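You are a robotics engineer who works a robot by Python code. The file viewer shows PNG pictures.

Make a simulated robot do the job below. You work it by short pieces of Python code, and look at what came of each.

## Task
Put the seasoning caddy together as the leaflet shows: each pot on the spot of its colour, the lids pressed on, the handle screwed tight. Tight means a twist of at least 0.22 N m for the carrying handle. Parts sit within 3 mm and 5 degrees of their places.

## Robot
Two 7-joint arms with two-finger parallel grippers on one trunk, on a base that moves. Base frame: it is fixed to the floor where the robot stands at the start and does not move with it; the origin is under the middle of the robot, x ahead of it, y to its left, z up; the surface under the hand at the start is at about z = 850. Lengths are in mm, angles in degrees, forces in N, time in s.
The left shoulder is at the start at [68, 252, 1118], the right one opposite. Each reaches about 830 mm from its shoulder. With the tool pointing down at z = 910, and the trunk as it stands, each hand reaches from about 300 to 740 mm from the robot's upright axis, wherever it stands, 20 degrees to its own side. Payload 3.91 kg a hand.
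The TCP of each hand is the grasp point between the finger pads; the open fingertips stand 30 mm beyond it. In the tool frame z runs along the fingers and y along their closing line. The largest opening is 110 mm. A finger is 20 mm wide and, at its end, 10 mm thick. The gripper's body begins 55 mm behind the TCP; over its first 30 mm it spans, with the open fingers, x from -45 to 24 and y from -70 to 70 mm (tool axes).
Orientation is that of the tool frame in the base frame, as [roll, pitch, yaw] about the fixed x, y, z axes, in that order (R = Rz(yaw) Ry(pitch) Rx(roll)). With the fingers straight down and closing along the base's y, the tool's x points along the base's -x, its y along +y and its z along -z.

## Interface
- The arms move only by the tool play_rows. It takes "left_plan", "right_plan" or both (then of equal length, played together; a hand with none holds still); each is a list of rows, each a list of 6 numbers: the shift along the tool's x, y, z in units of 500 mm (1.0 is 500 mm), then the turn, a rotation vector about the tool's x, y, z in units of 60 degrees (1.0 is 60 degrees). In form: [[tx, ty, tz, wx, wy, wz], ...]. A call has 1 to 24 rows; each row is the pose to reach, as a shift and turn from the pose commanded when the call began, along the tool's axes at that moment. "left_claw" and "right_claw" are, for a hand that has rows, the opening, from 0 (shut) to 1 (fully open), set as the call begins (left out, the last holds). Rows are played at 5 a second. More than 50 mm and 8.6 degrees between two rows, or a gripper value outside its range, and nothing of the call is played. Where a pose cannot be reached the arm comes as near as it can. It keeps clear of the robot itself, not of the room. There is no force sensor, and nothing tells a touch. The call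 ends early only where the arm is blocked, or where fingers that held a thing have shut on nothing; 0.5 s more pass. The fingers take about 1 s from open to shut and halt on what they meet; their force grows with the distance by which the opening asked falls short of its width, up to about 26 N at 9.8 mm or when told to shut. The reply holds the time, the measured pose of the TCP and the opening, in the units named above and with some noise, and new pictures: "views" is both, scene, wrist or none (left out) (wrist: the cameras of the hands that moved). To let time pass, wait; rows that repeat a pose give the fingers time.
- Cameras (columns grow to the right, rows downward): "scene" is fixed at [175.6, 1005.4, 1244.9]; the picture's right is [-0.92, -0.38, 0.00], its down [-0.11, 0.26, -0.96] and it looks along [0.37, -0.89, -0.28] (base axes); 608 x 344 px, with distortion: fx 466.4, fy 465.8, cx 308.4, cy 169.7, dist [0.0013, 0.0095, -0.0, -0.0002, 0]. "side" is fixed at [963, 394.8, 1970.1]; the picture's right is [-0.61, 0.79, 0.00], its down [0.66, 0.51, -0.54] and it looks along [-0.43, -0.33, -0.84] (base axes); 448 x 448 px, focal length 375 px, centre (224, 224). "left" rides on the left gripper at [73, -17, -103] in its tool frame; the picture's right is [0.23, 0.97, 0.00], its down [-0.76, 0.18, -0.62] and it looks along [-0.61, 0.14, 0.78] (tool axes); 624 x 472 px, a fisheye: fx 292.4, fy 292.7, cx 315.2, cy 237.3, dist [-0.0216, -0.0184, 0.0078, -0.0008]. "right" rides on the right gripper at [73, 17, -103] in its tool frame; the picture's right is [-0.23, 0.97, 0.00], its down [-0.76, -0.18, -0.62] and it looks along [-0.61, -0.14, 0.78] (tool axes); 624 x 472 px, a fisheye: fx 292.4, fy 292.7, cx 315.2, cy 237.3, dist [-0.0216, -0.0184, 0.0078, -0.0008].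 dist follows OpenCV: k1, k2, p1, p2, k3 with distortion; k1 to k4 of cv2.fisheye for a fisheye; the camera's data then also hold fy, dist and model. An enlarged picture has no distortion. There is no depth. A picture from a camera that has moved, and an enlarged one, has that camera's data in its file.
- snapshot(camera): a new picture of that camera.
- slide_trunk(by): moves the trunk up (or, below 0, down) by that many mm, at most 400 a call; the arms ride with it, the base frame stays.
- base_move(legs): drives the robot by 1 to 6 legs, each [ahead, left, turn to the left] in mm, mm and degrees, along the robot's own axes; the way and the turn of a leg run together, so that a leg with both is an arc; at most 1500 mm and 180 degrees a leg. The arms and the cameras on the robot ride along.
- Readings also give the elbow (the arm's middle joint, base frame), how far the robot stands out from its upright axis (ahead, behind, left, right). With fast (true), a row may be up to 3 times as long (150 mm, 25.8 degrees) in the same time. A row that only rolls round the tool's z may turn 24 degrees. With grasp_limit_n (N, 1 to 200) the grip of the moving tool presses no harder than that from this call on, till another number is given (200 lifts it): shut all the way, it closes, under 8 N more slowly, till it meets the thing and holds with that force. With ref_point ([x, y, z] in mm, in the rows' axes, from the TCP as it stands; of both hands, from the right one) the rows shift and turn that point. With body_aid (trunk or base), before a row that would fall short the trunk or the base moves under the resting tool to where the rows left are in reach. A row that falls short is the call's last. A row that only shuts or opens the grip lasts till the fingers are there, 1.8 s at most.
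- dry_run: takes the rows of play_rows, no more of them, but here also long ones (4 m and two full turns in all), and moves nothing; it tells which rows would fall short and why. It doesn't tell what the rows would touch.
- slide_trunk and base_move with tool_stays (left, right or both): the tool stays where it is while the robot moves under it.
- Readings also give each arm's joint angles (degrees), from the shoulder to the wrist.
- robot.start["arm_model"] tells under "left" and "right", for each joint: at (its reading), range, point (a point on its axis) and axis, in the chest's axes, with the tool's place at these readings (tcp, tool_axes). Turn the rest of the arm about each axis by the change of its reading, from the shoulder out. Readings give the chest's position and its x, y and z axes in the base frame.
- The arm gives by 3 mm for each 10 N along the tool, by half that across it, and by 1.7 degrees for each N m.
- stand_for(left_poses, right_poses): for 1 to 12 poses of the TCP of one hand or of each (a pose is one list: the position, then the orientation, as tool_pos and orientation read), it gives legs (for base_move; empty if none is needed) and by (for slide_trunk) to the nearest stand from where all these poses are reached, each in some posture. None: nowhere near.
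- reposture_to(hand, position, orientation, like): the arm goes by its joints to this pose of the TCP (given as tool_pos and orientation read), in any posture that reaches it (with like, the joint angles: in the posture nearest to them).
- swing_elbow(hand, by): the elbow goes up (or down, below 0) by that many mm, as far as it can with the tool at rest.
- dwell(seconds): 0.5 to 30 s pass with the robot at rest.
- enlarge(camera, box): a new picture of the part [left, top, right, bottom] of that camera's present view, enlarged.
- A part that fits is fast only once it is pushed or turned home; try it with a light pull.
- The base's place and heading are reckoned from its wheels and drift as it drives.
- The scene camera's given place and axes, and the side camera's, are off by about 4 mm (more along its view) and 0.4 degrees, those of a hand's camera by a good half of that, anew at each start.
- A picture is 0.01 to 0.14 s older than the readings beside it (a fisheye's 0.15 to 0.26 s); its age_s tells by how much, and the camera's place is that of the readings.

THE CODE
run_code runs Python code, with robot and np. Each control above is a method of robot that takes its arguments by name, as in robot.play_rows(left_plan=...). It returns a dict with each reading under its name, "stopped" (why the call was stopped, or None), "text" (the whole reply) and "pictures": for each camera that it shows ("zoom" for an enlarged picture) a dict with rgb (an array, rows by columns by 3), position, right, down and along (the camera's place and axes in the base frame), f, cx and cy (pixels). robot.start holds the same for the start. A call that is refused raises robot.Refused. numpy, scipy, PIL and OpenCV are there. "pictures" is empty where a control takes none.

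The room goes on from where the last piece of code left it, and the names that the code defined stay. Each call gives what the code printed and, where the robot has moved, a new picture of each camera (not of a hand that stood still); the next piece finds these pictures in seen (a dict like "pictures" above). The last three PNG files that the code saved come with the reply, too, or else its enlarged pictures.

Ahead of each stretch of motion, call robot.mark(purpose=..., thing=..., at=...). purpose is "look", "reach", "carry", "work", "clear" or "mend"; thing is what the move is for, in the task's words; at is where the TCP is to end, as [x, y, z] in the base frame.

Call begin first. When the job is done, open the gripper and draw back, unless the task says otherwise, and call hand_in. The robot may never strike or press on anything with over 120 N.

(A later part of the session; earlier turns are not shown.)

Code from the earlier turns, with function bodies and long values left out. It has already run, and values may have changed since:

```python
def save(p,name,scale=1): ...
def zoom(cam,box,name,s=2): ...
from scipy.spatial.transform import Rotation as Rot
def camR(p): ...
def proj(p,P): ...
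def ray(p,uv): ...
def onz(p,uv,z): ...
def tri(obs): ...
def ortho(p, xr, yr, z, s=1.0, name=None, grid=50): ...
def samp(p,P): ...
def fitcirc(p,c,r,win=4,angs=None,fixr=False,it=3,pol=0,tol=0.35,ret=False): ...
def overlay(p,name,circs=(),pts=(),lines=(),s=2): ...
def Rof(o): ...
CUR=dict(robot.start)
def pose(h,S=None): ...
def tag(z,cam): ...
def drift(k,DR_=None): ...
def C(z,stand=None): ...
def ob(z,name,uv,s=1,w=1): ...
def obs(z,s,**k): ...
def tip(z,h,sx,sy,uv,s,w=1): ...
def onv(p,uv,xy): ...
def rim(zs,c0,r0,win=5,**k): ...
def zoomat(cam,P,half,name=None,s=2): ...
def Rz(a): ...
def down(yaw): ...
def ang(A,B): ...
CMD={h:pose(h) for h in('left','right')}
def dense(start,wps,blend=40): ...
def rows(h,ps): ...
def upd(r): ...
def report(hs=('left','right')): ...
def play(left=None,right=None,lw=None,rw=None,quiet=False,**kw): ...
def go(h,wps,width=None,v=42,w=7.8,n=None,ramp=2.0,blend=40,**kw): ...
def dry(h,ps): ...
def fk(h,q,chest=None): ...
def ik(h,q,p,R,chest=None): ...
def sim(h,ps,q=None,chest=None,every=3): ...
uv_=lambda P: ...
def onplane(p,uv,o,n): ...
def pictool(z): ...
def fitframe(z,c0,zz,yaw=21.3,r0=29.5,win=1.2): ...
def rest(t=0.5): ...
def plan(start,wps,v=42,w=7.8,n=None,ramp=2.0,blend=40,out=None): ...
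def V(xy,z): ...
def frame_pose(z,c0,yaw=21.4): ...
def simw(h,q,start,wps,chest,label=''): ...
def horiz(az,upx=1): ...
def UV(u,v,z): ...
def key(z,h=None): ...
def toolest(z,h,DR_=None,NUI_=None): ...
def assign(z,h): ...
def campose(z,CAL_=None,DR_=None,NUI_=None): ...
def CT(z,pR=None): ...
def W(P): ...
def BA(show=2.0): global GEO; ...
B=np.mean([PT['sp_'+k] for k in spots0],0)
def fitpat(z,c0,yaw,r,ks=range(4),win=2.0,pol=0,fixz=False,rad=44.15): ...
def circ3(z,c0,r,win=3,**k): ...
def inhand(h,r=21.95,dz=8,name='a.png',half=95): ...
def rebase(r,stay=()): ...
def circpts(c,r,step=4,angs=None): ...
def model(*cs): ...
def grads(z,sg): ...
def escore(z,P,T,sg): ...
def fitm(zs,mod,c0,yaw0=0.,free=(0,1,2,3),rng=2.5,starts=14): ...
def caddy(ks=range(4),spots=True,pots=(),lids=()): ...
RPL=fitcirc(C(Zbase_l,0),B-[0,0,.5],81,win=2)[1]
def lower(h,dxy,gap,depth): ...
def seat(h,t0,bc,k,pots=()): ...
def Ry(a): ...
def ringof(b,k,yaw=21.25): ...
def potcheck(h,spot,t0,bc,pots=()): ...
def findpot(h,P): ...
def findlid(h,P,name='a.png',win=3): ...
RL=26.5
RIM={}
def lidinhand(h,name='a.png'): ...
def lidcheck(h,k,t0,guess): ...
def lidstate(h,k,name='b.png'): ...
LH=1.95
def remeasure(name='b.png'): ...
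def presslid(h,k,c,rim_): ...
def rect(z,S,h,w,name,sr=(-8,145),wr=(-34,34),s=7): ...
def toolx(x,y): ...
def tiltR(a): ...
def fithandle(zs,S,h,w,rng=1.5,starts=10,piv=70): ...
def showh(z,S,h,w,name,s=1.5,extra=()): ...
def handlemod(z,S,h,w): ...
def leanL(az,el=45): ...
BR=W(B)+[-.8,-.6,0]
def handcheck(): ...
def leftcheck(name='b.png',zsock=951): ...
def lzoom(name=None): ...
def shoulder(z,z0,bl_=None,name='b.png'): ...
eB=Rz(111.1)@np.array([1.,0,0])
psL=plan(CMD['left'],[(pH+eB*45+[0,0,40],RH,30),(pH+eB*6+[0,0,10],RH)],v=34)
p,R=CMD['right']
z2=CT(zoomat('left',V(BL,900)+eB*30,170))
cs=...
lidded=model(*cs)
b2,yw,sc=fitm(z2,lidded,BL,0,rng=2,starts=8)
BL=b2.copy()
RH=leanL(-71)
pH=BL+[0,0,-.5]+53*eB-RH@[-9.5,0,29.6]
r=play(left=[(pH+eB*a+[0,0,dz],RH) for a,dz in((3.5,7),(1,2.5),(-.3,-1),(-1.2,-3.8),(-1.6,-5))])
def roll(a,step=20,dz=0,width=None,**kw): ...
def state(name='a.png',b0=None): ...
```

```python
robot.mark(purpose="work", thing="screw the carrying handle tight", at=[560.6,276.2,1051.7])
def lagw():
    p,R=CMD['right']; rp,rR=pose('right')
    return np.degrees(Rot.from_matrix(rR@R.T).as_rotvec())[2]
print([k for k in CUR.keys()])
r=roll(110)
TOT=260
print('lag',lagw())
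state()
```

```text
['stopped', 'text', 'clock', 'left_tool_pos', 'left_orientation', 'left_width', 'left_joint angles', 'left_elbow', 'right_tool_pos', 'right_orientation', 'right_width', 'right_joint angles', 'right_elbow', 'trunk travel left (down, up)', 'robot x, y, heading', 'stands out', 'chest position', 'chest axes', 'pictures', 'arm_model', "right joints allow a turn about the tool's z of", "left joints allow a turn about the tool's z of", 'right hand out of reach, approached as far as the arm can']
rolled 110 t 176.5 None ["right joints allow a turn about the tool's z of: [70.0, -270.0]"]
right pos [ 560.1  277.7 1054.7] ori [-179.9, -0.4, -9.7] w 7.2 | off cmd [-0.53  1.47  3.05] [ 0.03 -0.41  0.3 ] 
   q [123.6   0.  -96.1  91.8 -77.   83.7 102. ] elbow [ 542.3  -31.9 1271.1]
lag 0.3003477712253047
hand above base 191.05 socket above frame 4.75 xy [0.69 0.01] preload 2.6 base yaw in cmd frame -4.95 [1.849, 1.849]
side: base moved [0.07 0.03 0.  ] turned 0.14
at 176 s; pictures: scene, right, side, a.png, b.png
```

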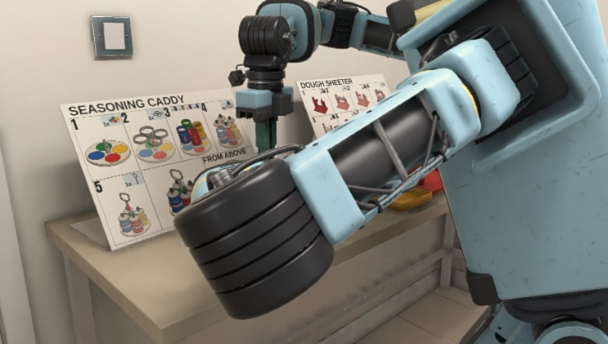

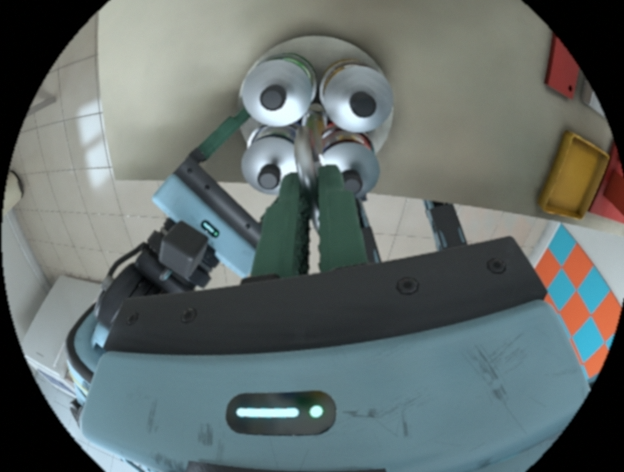

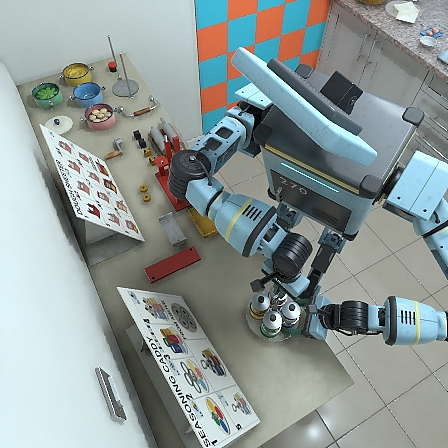

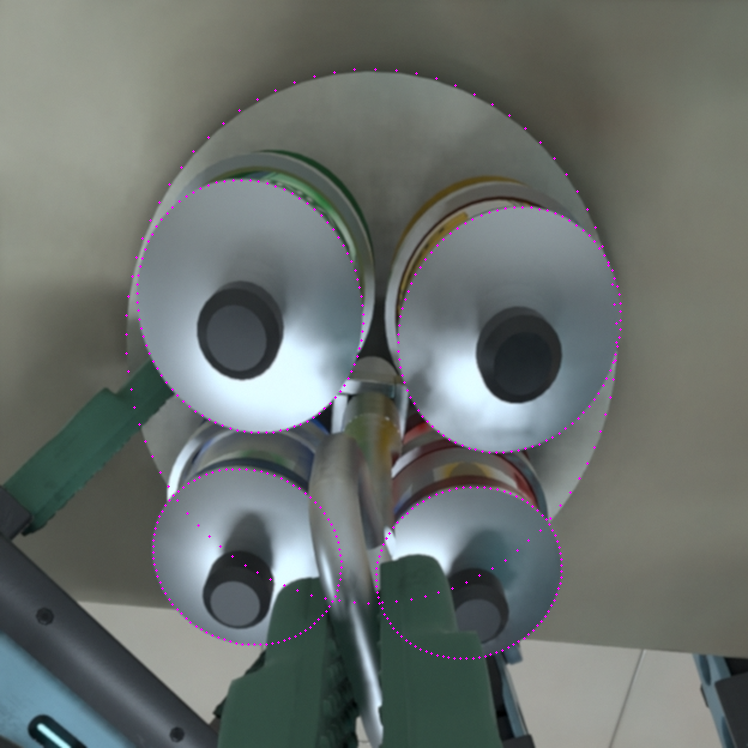

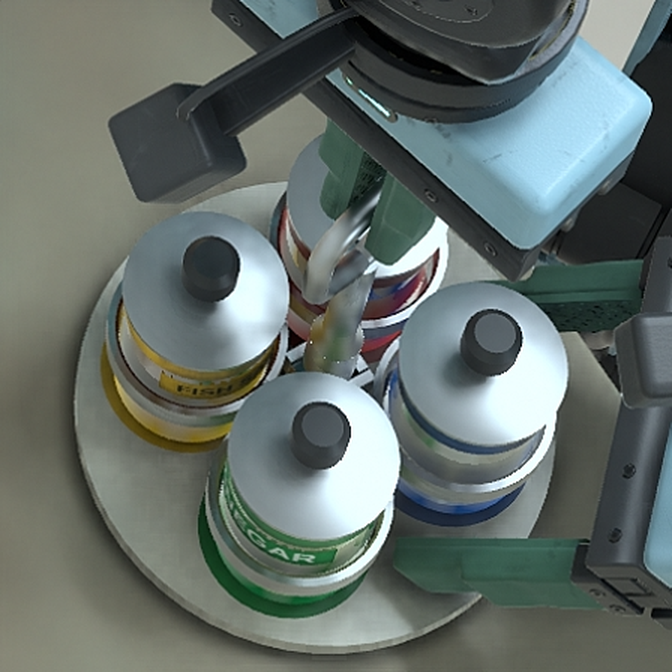

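```python
state()
z=zoomat('right',V(BR,903),30,'c.png',1.5)
z=zoomat('side',V(W(B),910),12,'d.png',1.5)
z=zoomat('left',V(BL,930),90,'e.png',1.2)
```

```text
hand above base 191.11 socket above frame 4.81 xy [0.7  0.01] preload 2.66 base yaw in cmd frame -4.93 [1.871, 1.871]
side: base moved [0.08 0.03 0.  ] turned 0.14
at 176 s; pictures: c.png, d.png, e.png
```

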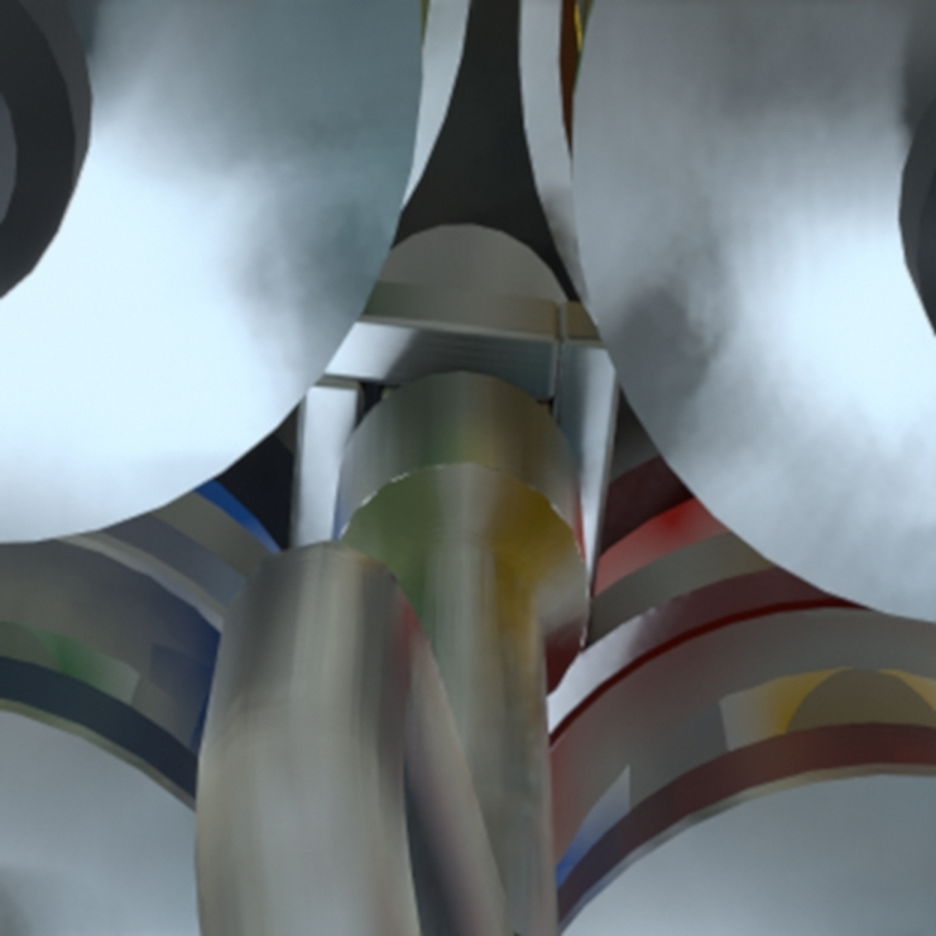

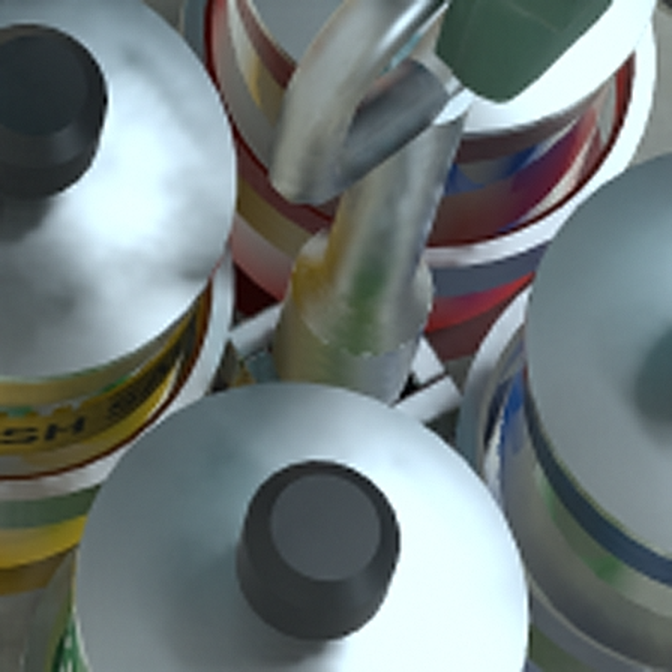

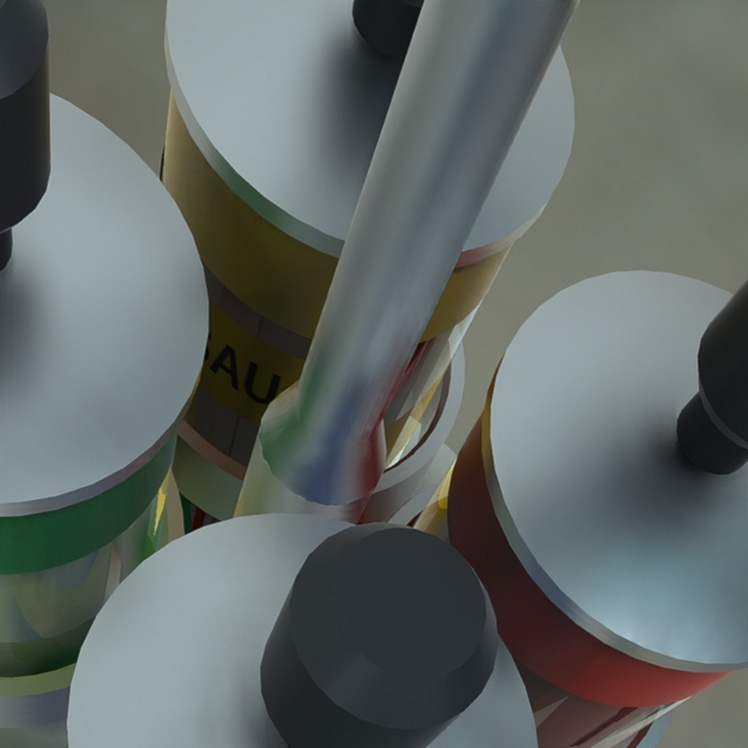

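```python
LREF={}
def lshot(tag,name=None):
    z=robot.enlarge(camera='left',box=LBOX)['pictures']['zoom']; LREF[tag]=z
    if name: save(z,name,1.5)
    return z
s=robot.snapshot(camera='left')['pictures']['left']; save(s,'a.png',1.5)
print(s['rgb'].shape)
```

```text
(472, 624, 3)
at 176 s; pictures: a.png
```

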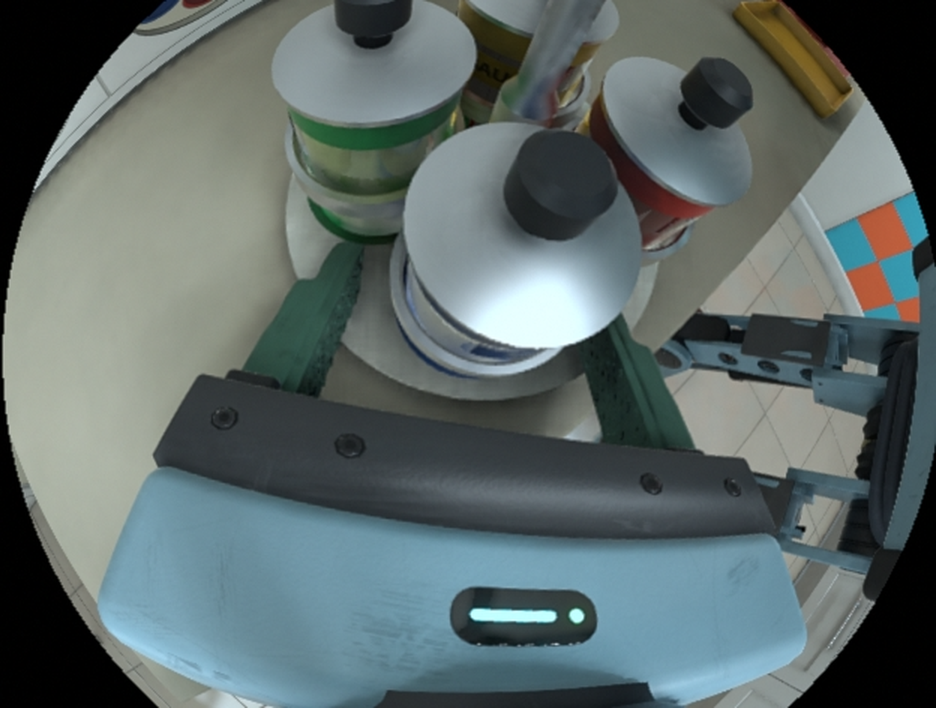

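```python
LBOX=[305,20,405,120]
lshot(260,'c.png')
r=roll(60); TOT=320
print('lag',lagw())
import time; time.sleep(0.4)
lshot(320,'d.png')
state()
lshot(320,'d.png'); save(LREF[260],'c.png',1.5)
```

```text
rolled 60 t 177.7 None ["right joints allow a turn about the tool's z of: [10.0, -330.0]"]
right pos [ 559.1  277.9 1053.5] ori [-179.6, -0.3, -69.9] w 7.2 | off cmd [-1.53  1.67  1.85] [-0.14 -0.48  0.1 ] 
   q [ 128.1   -0.7 -100.8   91.8  -72.5   79.   161.1] elbow [ 536.   -25.4 1293.5]
lag 0.10104656293439869
hand above base 190.79 socket above frame 4.49 xy [ 1.15 -0.37] preload 2.33 base yaw in cmd frame -1.18 [1.874, 1.874]
side: base moved [0.05 0.06 0.  ] turned 0.07
at 178 s; pictures: scene, right, side, b.png, d.png, c.png
```

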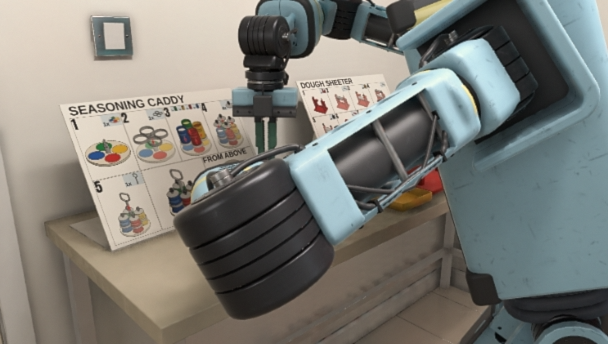

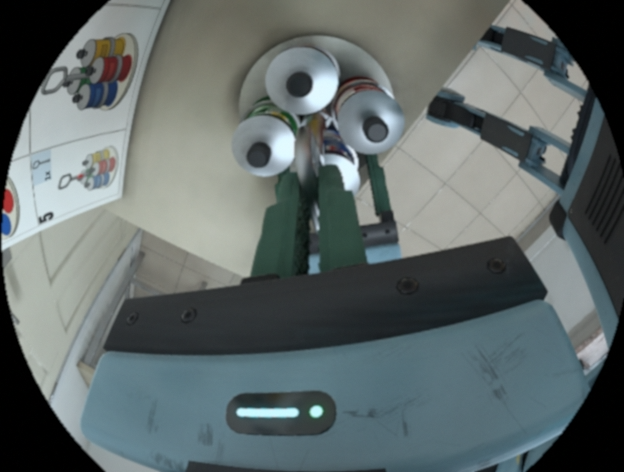

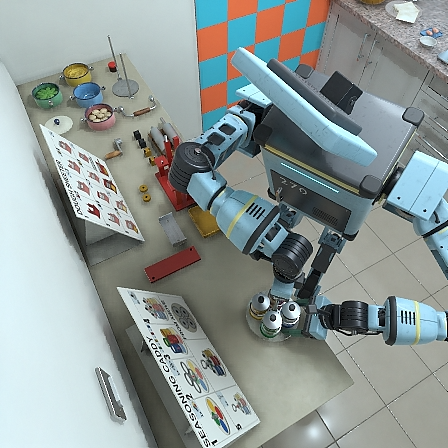

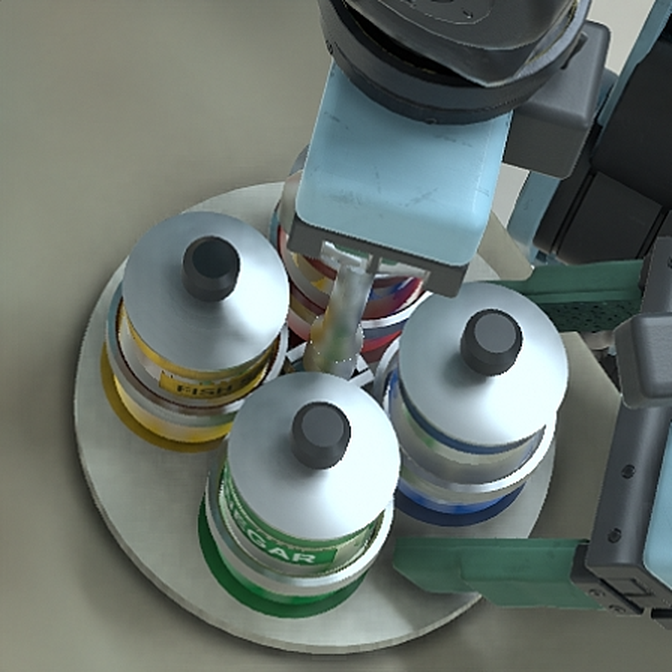

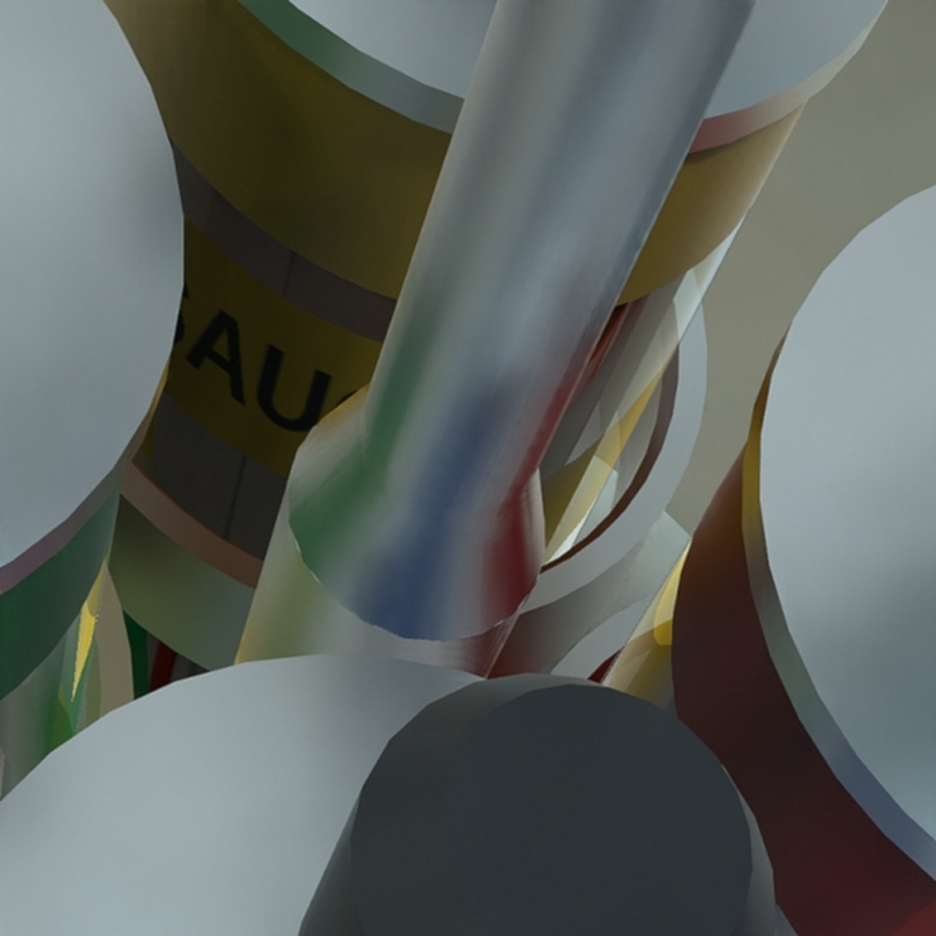

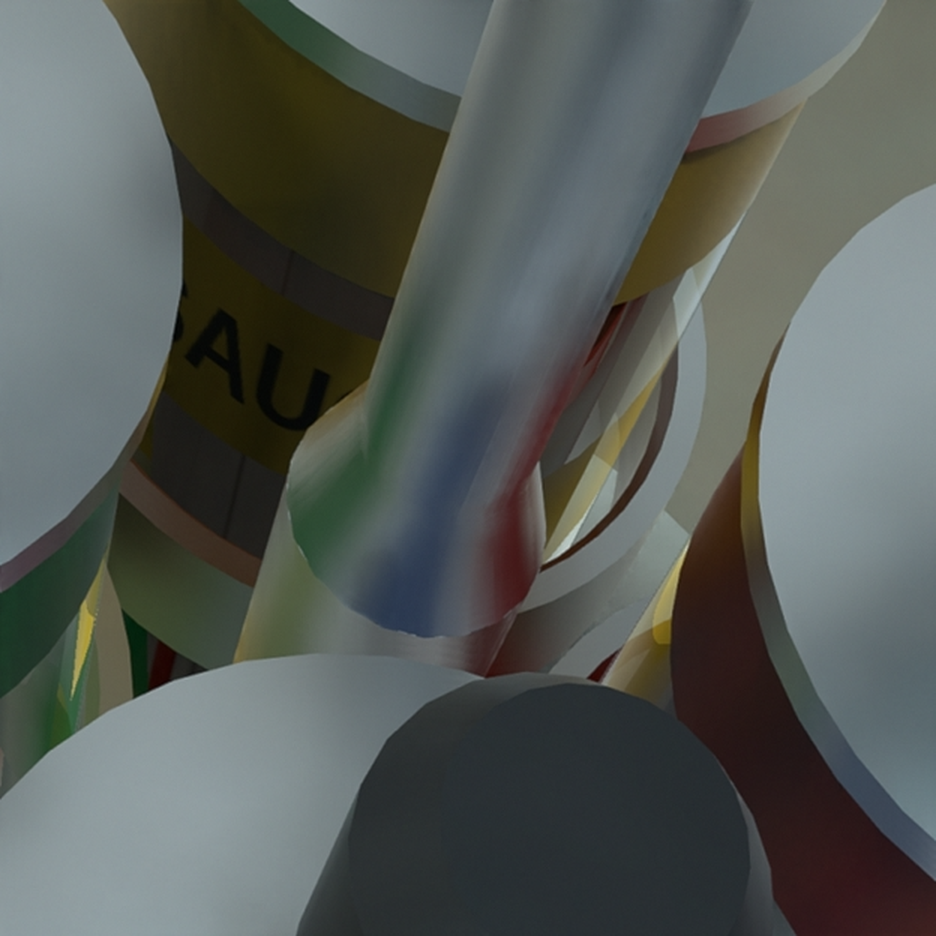

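```python
import cv2
from scipy.ndimage import map_coordinates, gaussian_filter
def edgeprof(z,x0,x1,y0,y1):
    im=z['rgb'].astype(float); out=[]
    for x in range(x0,x1):
        col=gaussian_filter(im[y0:y1,x-1:x+2].mean(1),(1.0,0)); g=np.linalg.norm(np.gradient(col,axis=0),axis=1); i=int(np.argmax(g[2:-2]))+2
        d=(g[i-1]-g[i+1])/(2*(g[i-1]-2*g[i]+g[i+1])); out.append(y0+i+d)
    return np.array(out)
for k,z in LREF.items():
    a=edgeprof(z,258,300,415,433); b=edgeprof(z,150,185,432,455)
    print(k,z['rgb'].shape,z['f'],a.mean(),b.mean(),a.mean()-b.mean())
z=tag(LREF[320],'left'); zc=CT(z)
print(proj(zc,np.array([V(BL,925),V(BL,924)])))
```

```text
260 (624, 624, 3) 1103.0 422.50213522571323 440.1895753912458 -17.687440165532564
320 (624, 624, 3) 1103.0 425.18925805077805 440.98212097070086 -15.792862919922811
[[294.53 264.27]
 [290.88 273.67]]
at 178 s; pictures: none, as the robot has not moved
```

```python
zs=C(zoomat('side',V(W(B),1020),55))
lp,lR=pose('left'); cam=lp+lR@[73,-17,-103]; print(cam, np.linalg.norm((cam-W(B))[:2]))
overlay(zs,'a.png',circs=[(V(W(B),1020),44),(V(W(B),1045),52),(cam,2)],s=2)
```

```text
[ 546.99  365.48 1015.72] 88.96983306823306
at 178 s; pictures: a.png
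```

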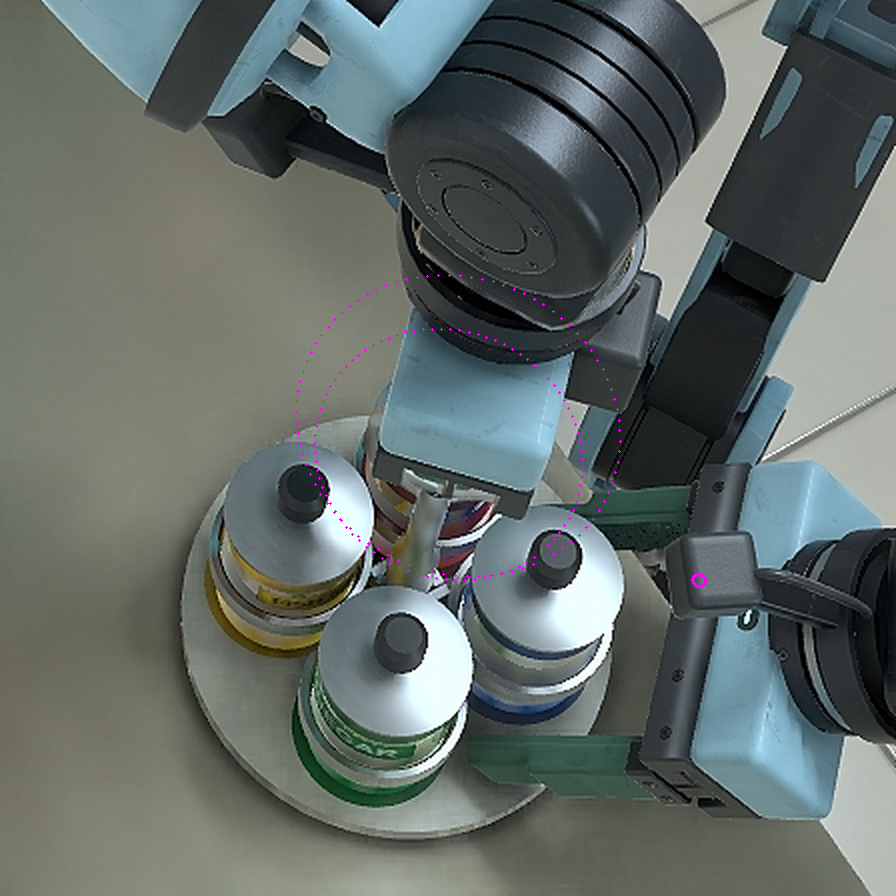

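```python
robot.mark(purpose="reach", thing="carrying handle, new grip for the next half turn", at=[560.6,276.2,1051.7])
play(right=[CMD['right']],rw=66)
r=roll(-180,step=23)
time.sleep(0.3)
lshot('320b')
for k,z in LREF.items():
    a=edgeprof(z,258,300,415,435); b=edgeprof(z,150,185,432,455); print(k,a.mean(),b.mean(),a.mean()-b.mean())
z=zoomat('right',V(BR,1020),110,'a.png',1.2)
```

```text
t 179.2 chest [191.4, 180.8, 1202.6]
right pos [ 560.   277.9 1051.6] ori [-179.6, -0.3, -69.7] w 66.1 | off cmd [-0.63  1.67 -0.05] [-0.14 -0.48  0.3 ] 
   q [ 128.    -0.9 -100.9   91.8  -72.6   78.9  161.1] elbow [ 535.   -25.  1292.7]
rolled -180 t 181.4 None ["right joints allow a turn about the tool's z of: [190.0, -150.0]"]
right pos [ 559.5  276.8 1051.3] ori [179.5, -0.1, 110.5] w 66.1 | off cmd [-1.13  0.57 -0.35] [ 0.27 -0.43  0.5 ] 
   q [117.8   0.6 -90.5  92.1 -82.7  89.1 -17. ] elbow [ 548.   -37.1 1240.2]
260 422.50213522571323 440.1895753912458 -17.687440165532564
320 425.18925984838495 440.98212097070086 -15.792861122315912
320b 422.625173563427 437.7441378162837 -15.1189642528567
at 181 s; pictures: scene, right, side, a.png
```

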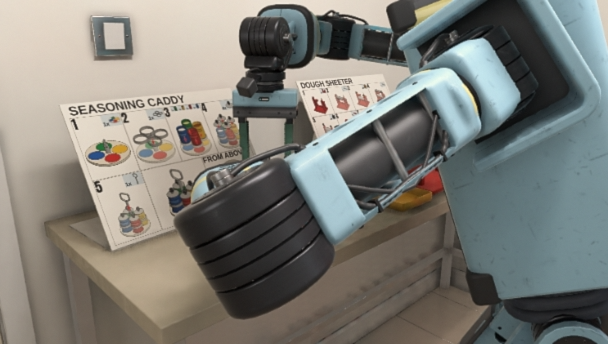

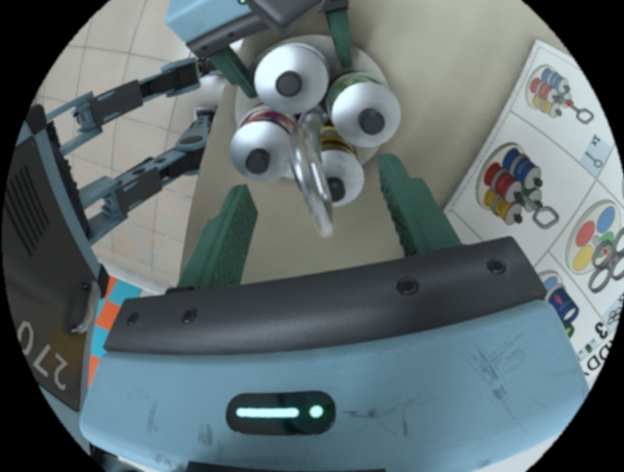

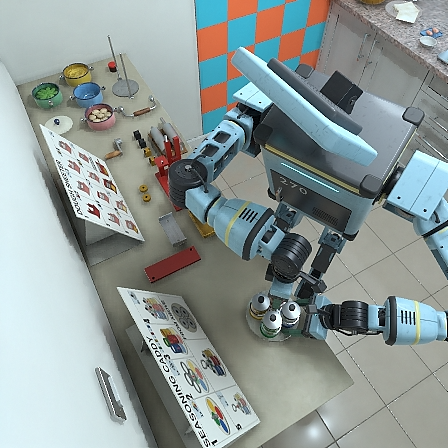

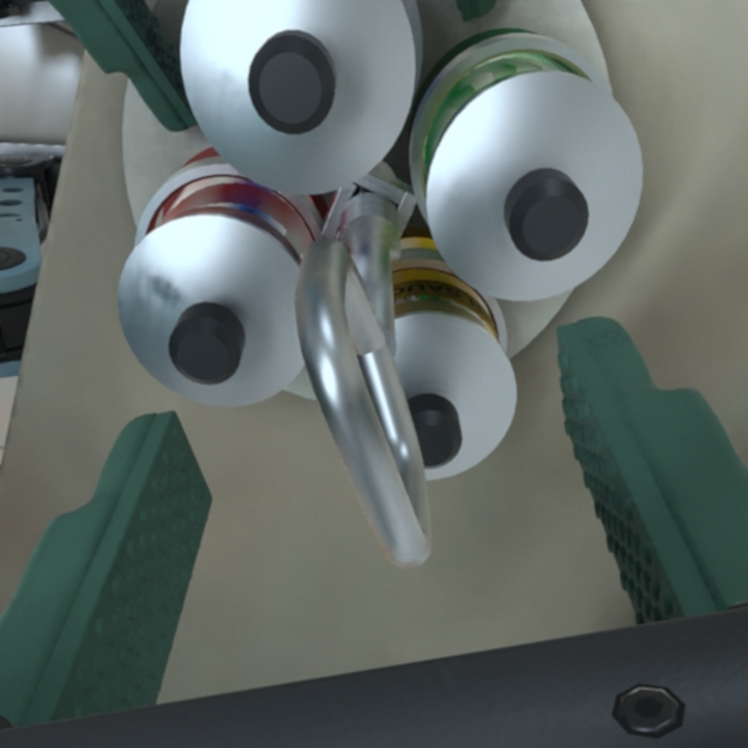

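```python
def rollq(a,n=2):
    r=robot.play_rows(right_plan=[[0,0,0,0,0,float(a*(k+1)/n/60)] for k in range(n)]); upd(r)
    p,R=CMD['right']; CMD['right']=(p,R@Rz(a)); return r
def stroke(total=180,step=36):
    global TOT
    w0=CUR['right_width']; done=0
    while done<total-1e-6:
        a=min(step,total-done); r=rollq(a); done+=a; TOT+=a
        w=CUR['right_width']; l=lagw()
        print('TOT',TOT,'t',CUR['clock'],'w',w,'lag',round(l,2),'z',CUR['right_tool_pos'][2],'J7',CUR['right_joint angles'][6],r['stopped'])
        if r['stopped'] or w>w0+0.45 or l>1.0: print('torque felt'); return True
    return False
def lmeas(k,name=None):
    z=lshot(k,name); a=edgeprof(z,275,305,415,442); b=edgeprof(z,150,185,432,455); print(k,'shoulder',a.mean(),a.std(),'lid',b.mean(),a.mean()-b.mean())
robot.mark(purpose="work", thing="screw the carrying handle tight", at=[560.6,276.2,1051.7])
play(right=[CMD['right']],rw=0)
tight=stroke()
time.sleep(0.3)
state(); lmeas(TOT,'c.png')
```

```text
t 182.3 chest [191.1, 180.7, 1203.0]
right pos [ 560.6  275.5 1051.4] ori [179.9, -0.1, 110.2] w 7.0 | off cmd [-0.03 -0.73 -0.25] [ 0.13 -0.06  0.2 ] 
   q [117.8   0.4 -90.5  91.6 -82.3  89.3 -17.1] elbow [ 548.3  -31.6 1239.3]
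TOT 356 t 183.1 w 7.0 lag 0.2 z 1051.3 J7 18.8 None
TOT 392 t 184.4 w 7.0 lag -0.0 z 1051.8 J7 54.9 None
TOT 428 t 185.2 w 7.0 lag 0.1 z 1051.7 J7 90.4 None
TOT 464 t 186.0 w 7.0 lag 0.0 z 1050.2 J7 125.8 None
TOT 500 t 186.8 w 7.0 lag -0.0 z 1050.1 J7 161.2 None
hand above base 187.81 socket above frame 1.51 xy [-0.01  0.52] preload -0.64 base yaw in cmd frame -6.75 [1.964, 1.964]
side: base moved [0.03 0.02 0.  ] turned 0.12
500 shoulder 427.4344627539186 3.3814797484092654 lid 436.41082008606094 -8.976357332142356
at 187 s; pictures: scene, right, side, a.png, b.png, c.png
```

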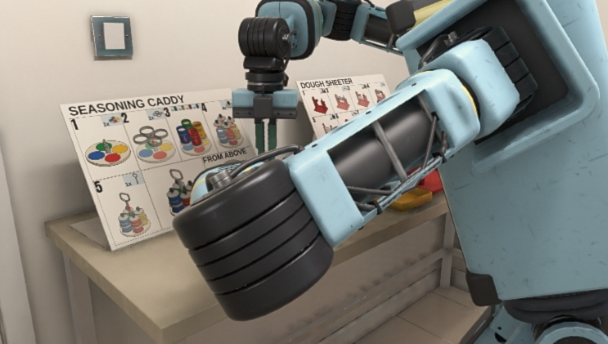

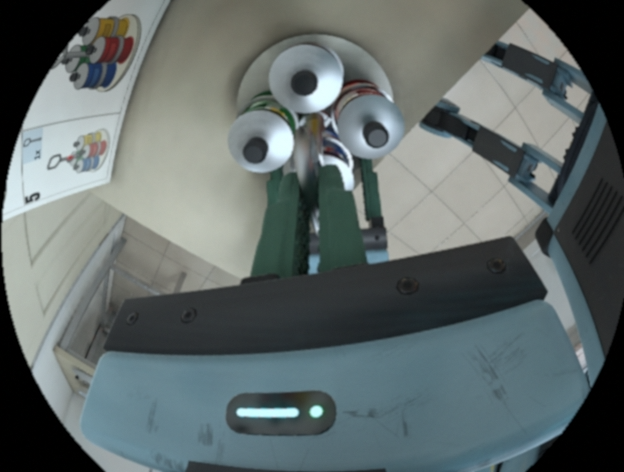

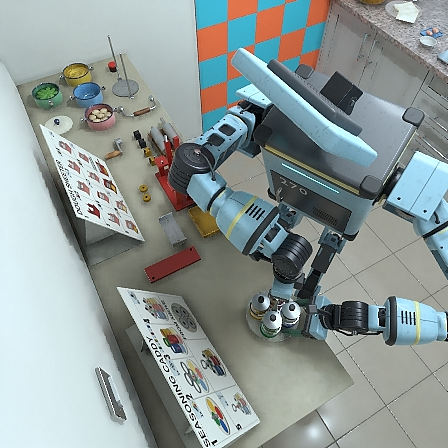

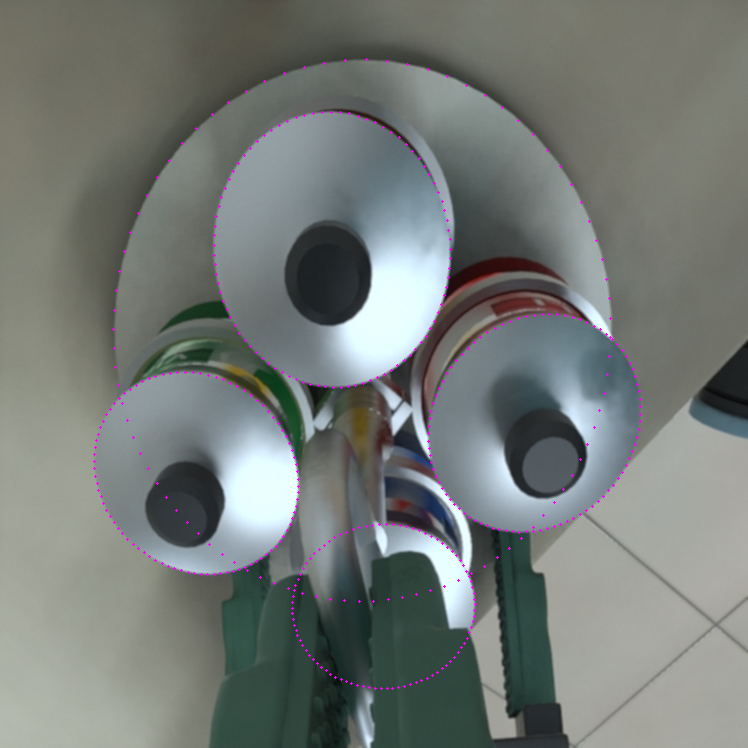

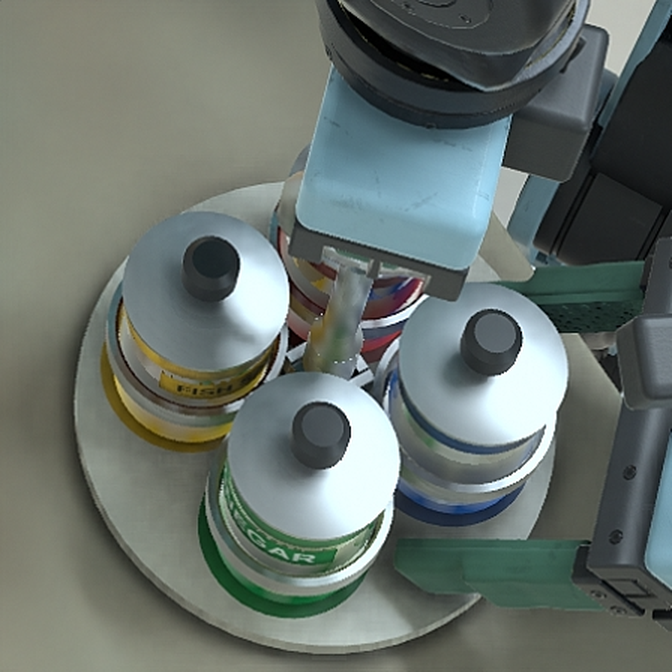

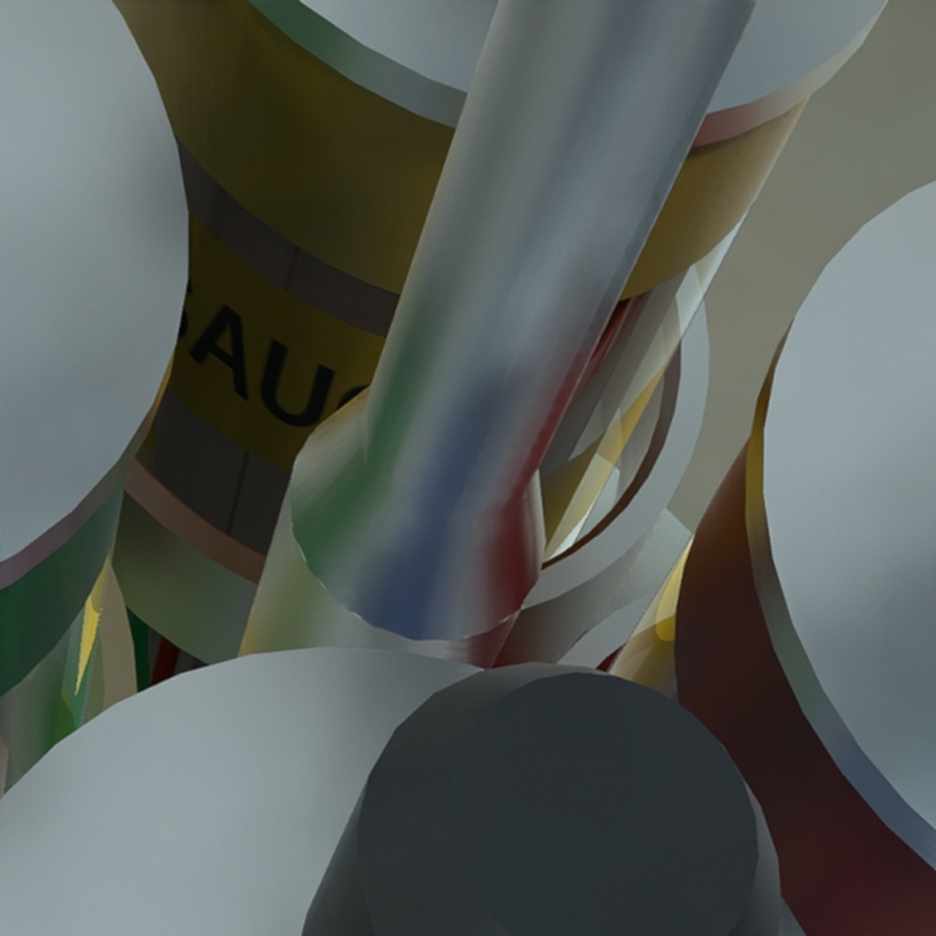

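```python
def regrip(dz=0.6,f=11):
    p,R=CMD['right']; at=[float(x) for x in p-[0,0,dz]]
    robot.mark(purpose="reach", thing="carrying handle, new grip for the next half turn", at=at)
    play(right=[CMD['right']],rw=66,quiet=True)
    ang=[7,29,52,75,98,121,144,167,180]
    r=robot.play_rows(right_plan=[[0,0,dz/500,0,0,-a/60] for a in ang]); upd(r); assert not r['stopped'],r['text']
    CMD['right']=(p+R@[0,0,dz],R@Rz(-180))
    robot.mark(purpose="work", thing="screw the carrying handle tight", at=at)
    play(right=[CMD['right']],rw=0,grasp_limit_n=f)
regrip()
assert 6<CUR['right_width']<9
tight=stroke()
time.sleep(0.3)
state(); lmeas(TOT,'c.png'); report(['left'])
```

```text
t 193.6 chest [191.6, 180.6, 1202.5]
right pos [ 559.4  276.9 1051.2] ori [179.4, -0.2, 110.0] w 7.5 | off cmd [-1.23  0.67  0.15] [ 0.39 -0.5  -0.  ] 
   q [117.8   0.6 -90.4  92.2 -82.8  89.1 -16.4] elbow [ 548.1  -32.4 1240.3]
TOT 536 t 194.5 w 7.5 lag -0.2 z 1051.1 J7 19.2 None
TOT 572 t 195.2 w 7.5 lag 0.2 z 1051.0 J7 54.8 None
TOT 608 t 196.0 w 7.5 lag 0.1 z 1050.9 J7 90.5 None
TOT 644 t 197.1 w 7.5 lag 0.1 z 1050.8 J7 125.9 None
TOT 680 t 198.0 w 7.5 lag -0.3 z 1051.8 J7 161.6 None
hand above base 188.27 socket above frame 1.97 xy [0.59 0.01] preload 0.41 base yaw in cmd frame -2.54 [1.905, 1.905]
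side: base moved [ 0.02 -0.    0.  ] turned 0.11
680 shoulder 434.1787467598705 0.9698227389887689 lid 439.71049606294594 -5.531749303075458
left pos [538.8 337.9 891.7] ori [180.0, -46.1, -70.8] w 80.6 | off cmd [ 1.13 -1.84  8.2 ] [-1.04 -0.36  0.2 ] 
   q [ 74.8  63.3 -84.7 126.6  71.1 -33.1 166.8] elbow [ 341.   725.4 1097.1]
at 198 s; pictures: scene, side, a.png, b.png, c.png
```

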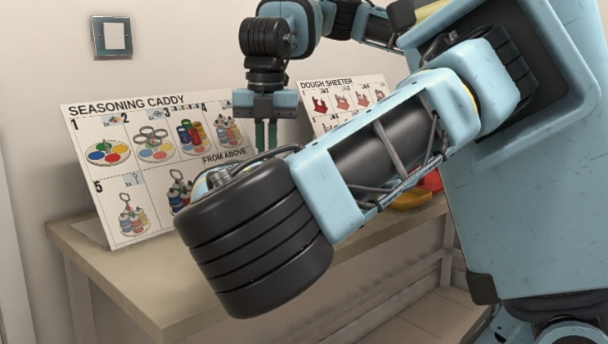

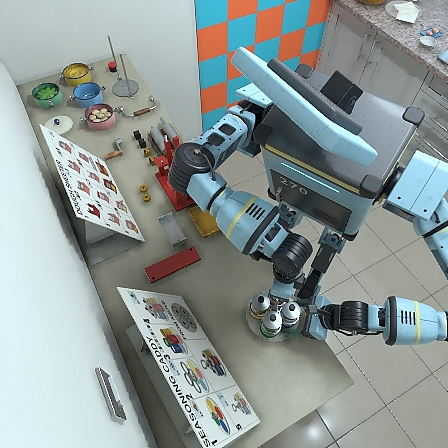

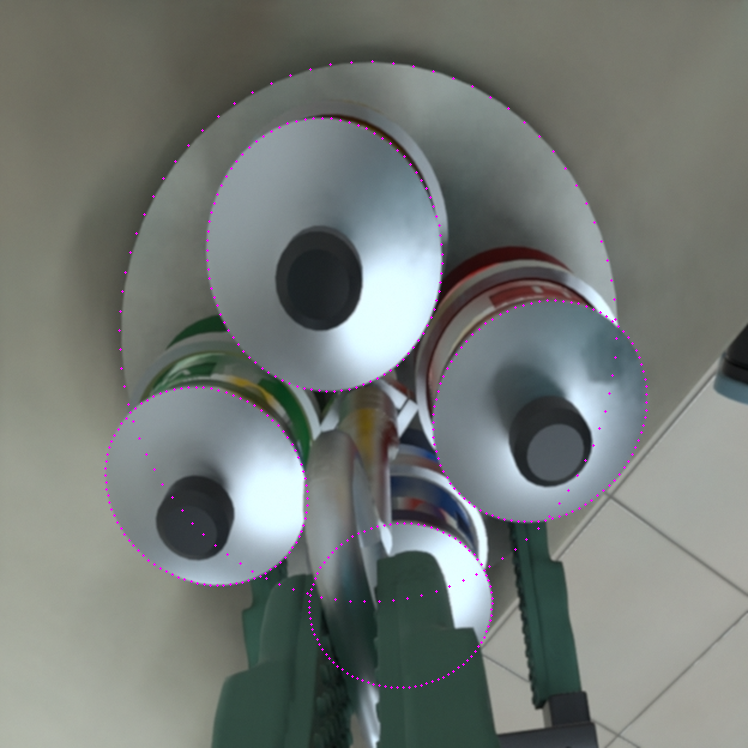

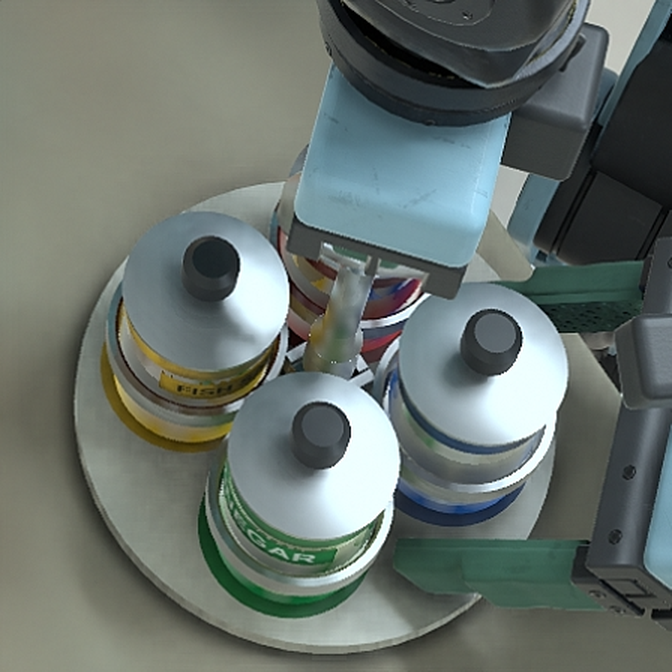

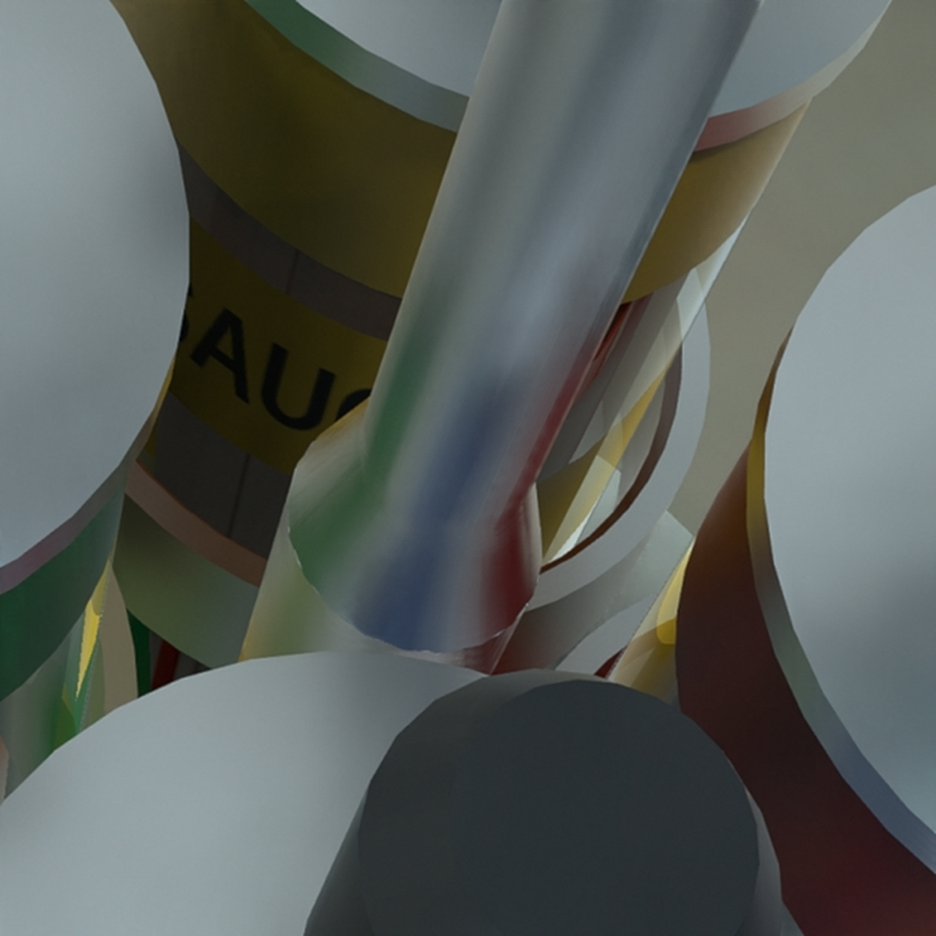

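```python
for i in range(2):
    regrip(0.6)
    assert 6<CUR['right_width']<9
    tight=stroke()
    if tight: break
state(); lshot(TOT,'c.png'); report(['left'])
```

```text
t 204.4 chest [191.4, 180.3, 1202.3]
right pos [ 559.6  277.6 1051.7] ori [179.4, 0.2, 110.0] w 7.0 | off cmd [-1.03  1.37  1.25] [ 0.02 -0.63  0.  ] 
   q [118.1   0.4 -90.5  92.2 -82.7  89.1 -16.3] elbow [ 545.9  -31.9 1242.8]
TOT 716 t 205.2 w 6.9 lag 0.4 z 1051.5 J7 19.2 None
TOT 752 t 206.2 w 6.9 lag 0.2 z 1051.4 J7 54.7 None
TOT 788 t 207.0 w 6.9 lag 0.4 z 1051.2 J7 90.4 None
TOT 824 t 207.8 w 6.9 lag 0.2 z 1050.1 J7 125.9 None
TOT 860 t 208.7 w 6.9 lag 0.2 z 1050.0 J7 161.2 None
t 215.6 chest [191.1, 179.6, 1202.7]
right pos [ 559.5  276.9 1049.3] ori [179.7, 0.1, 110.2] w 7.5 | off cmd [-1.13  0.67 -0.55] [ 0.01 -0.32  0.2 ] 
   q [117.4   0.3 -90.3  91.9 -83.   89.4 -16.8] elbow [ 547.3  -30.7 1235.4]
TOT 896 t 216.5 w 7.5 lag -0.0 z 1049.2 J7 19.1 None
TOT 932 t 217.3 w 7.5 lag -0.1 z 1049.1 J7 55.0 None
TOT 968 t 218.1 w 7.5 lag -0.2 z 1049.0 J7 90.5 None
TOT 1004 t 219.0 w 7.5 lag -0.2 z 1050.5 J7 126.2 None
TOT 1040 t 219.7 w 7.5 lag 0.2 z 1050.4 J7 161.3 None
hand above base 185.81 socket above frame -0.49 xy [ 0.42 -0.05] preload -0.84 base yaw in cmd frame -5.53 [1.974, 1.974]
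side: base moved [-0.01  0.01  0.  ] turned -0.0
left pos [538.7 337.8 891.7] ori [-180.0, -46.1, -70.8] w 80.6 | off cmd [ 1.03 -1.94  8.2 ] [-1.04 -0.36  0.2 ] 
   q [ 74.8  63.3 -84.7 126.7  71.1 -33.2 166.8] elbow [ 337.7  722.5 1094.5]
at 220 s; pictures: scene, side, a.png, b.png, c.png
```

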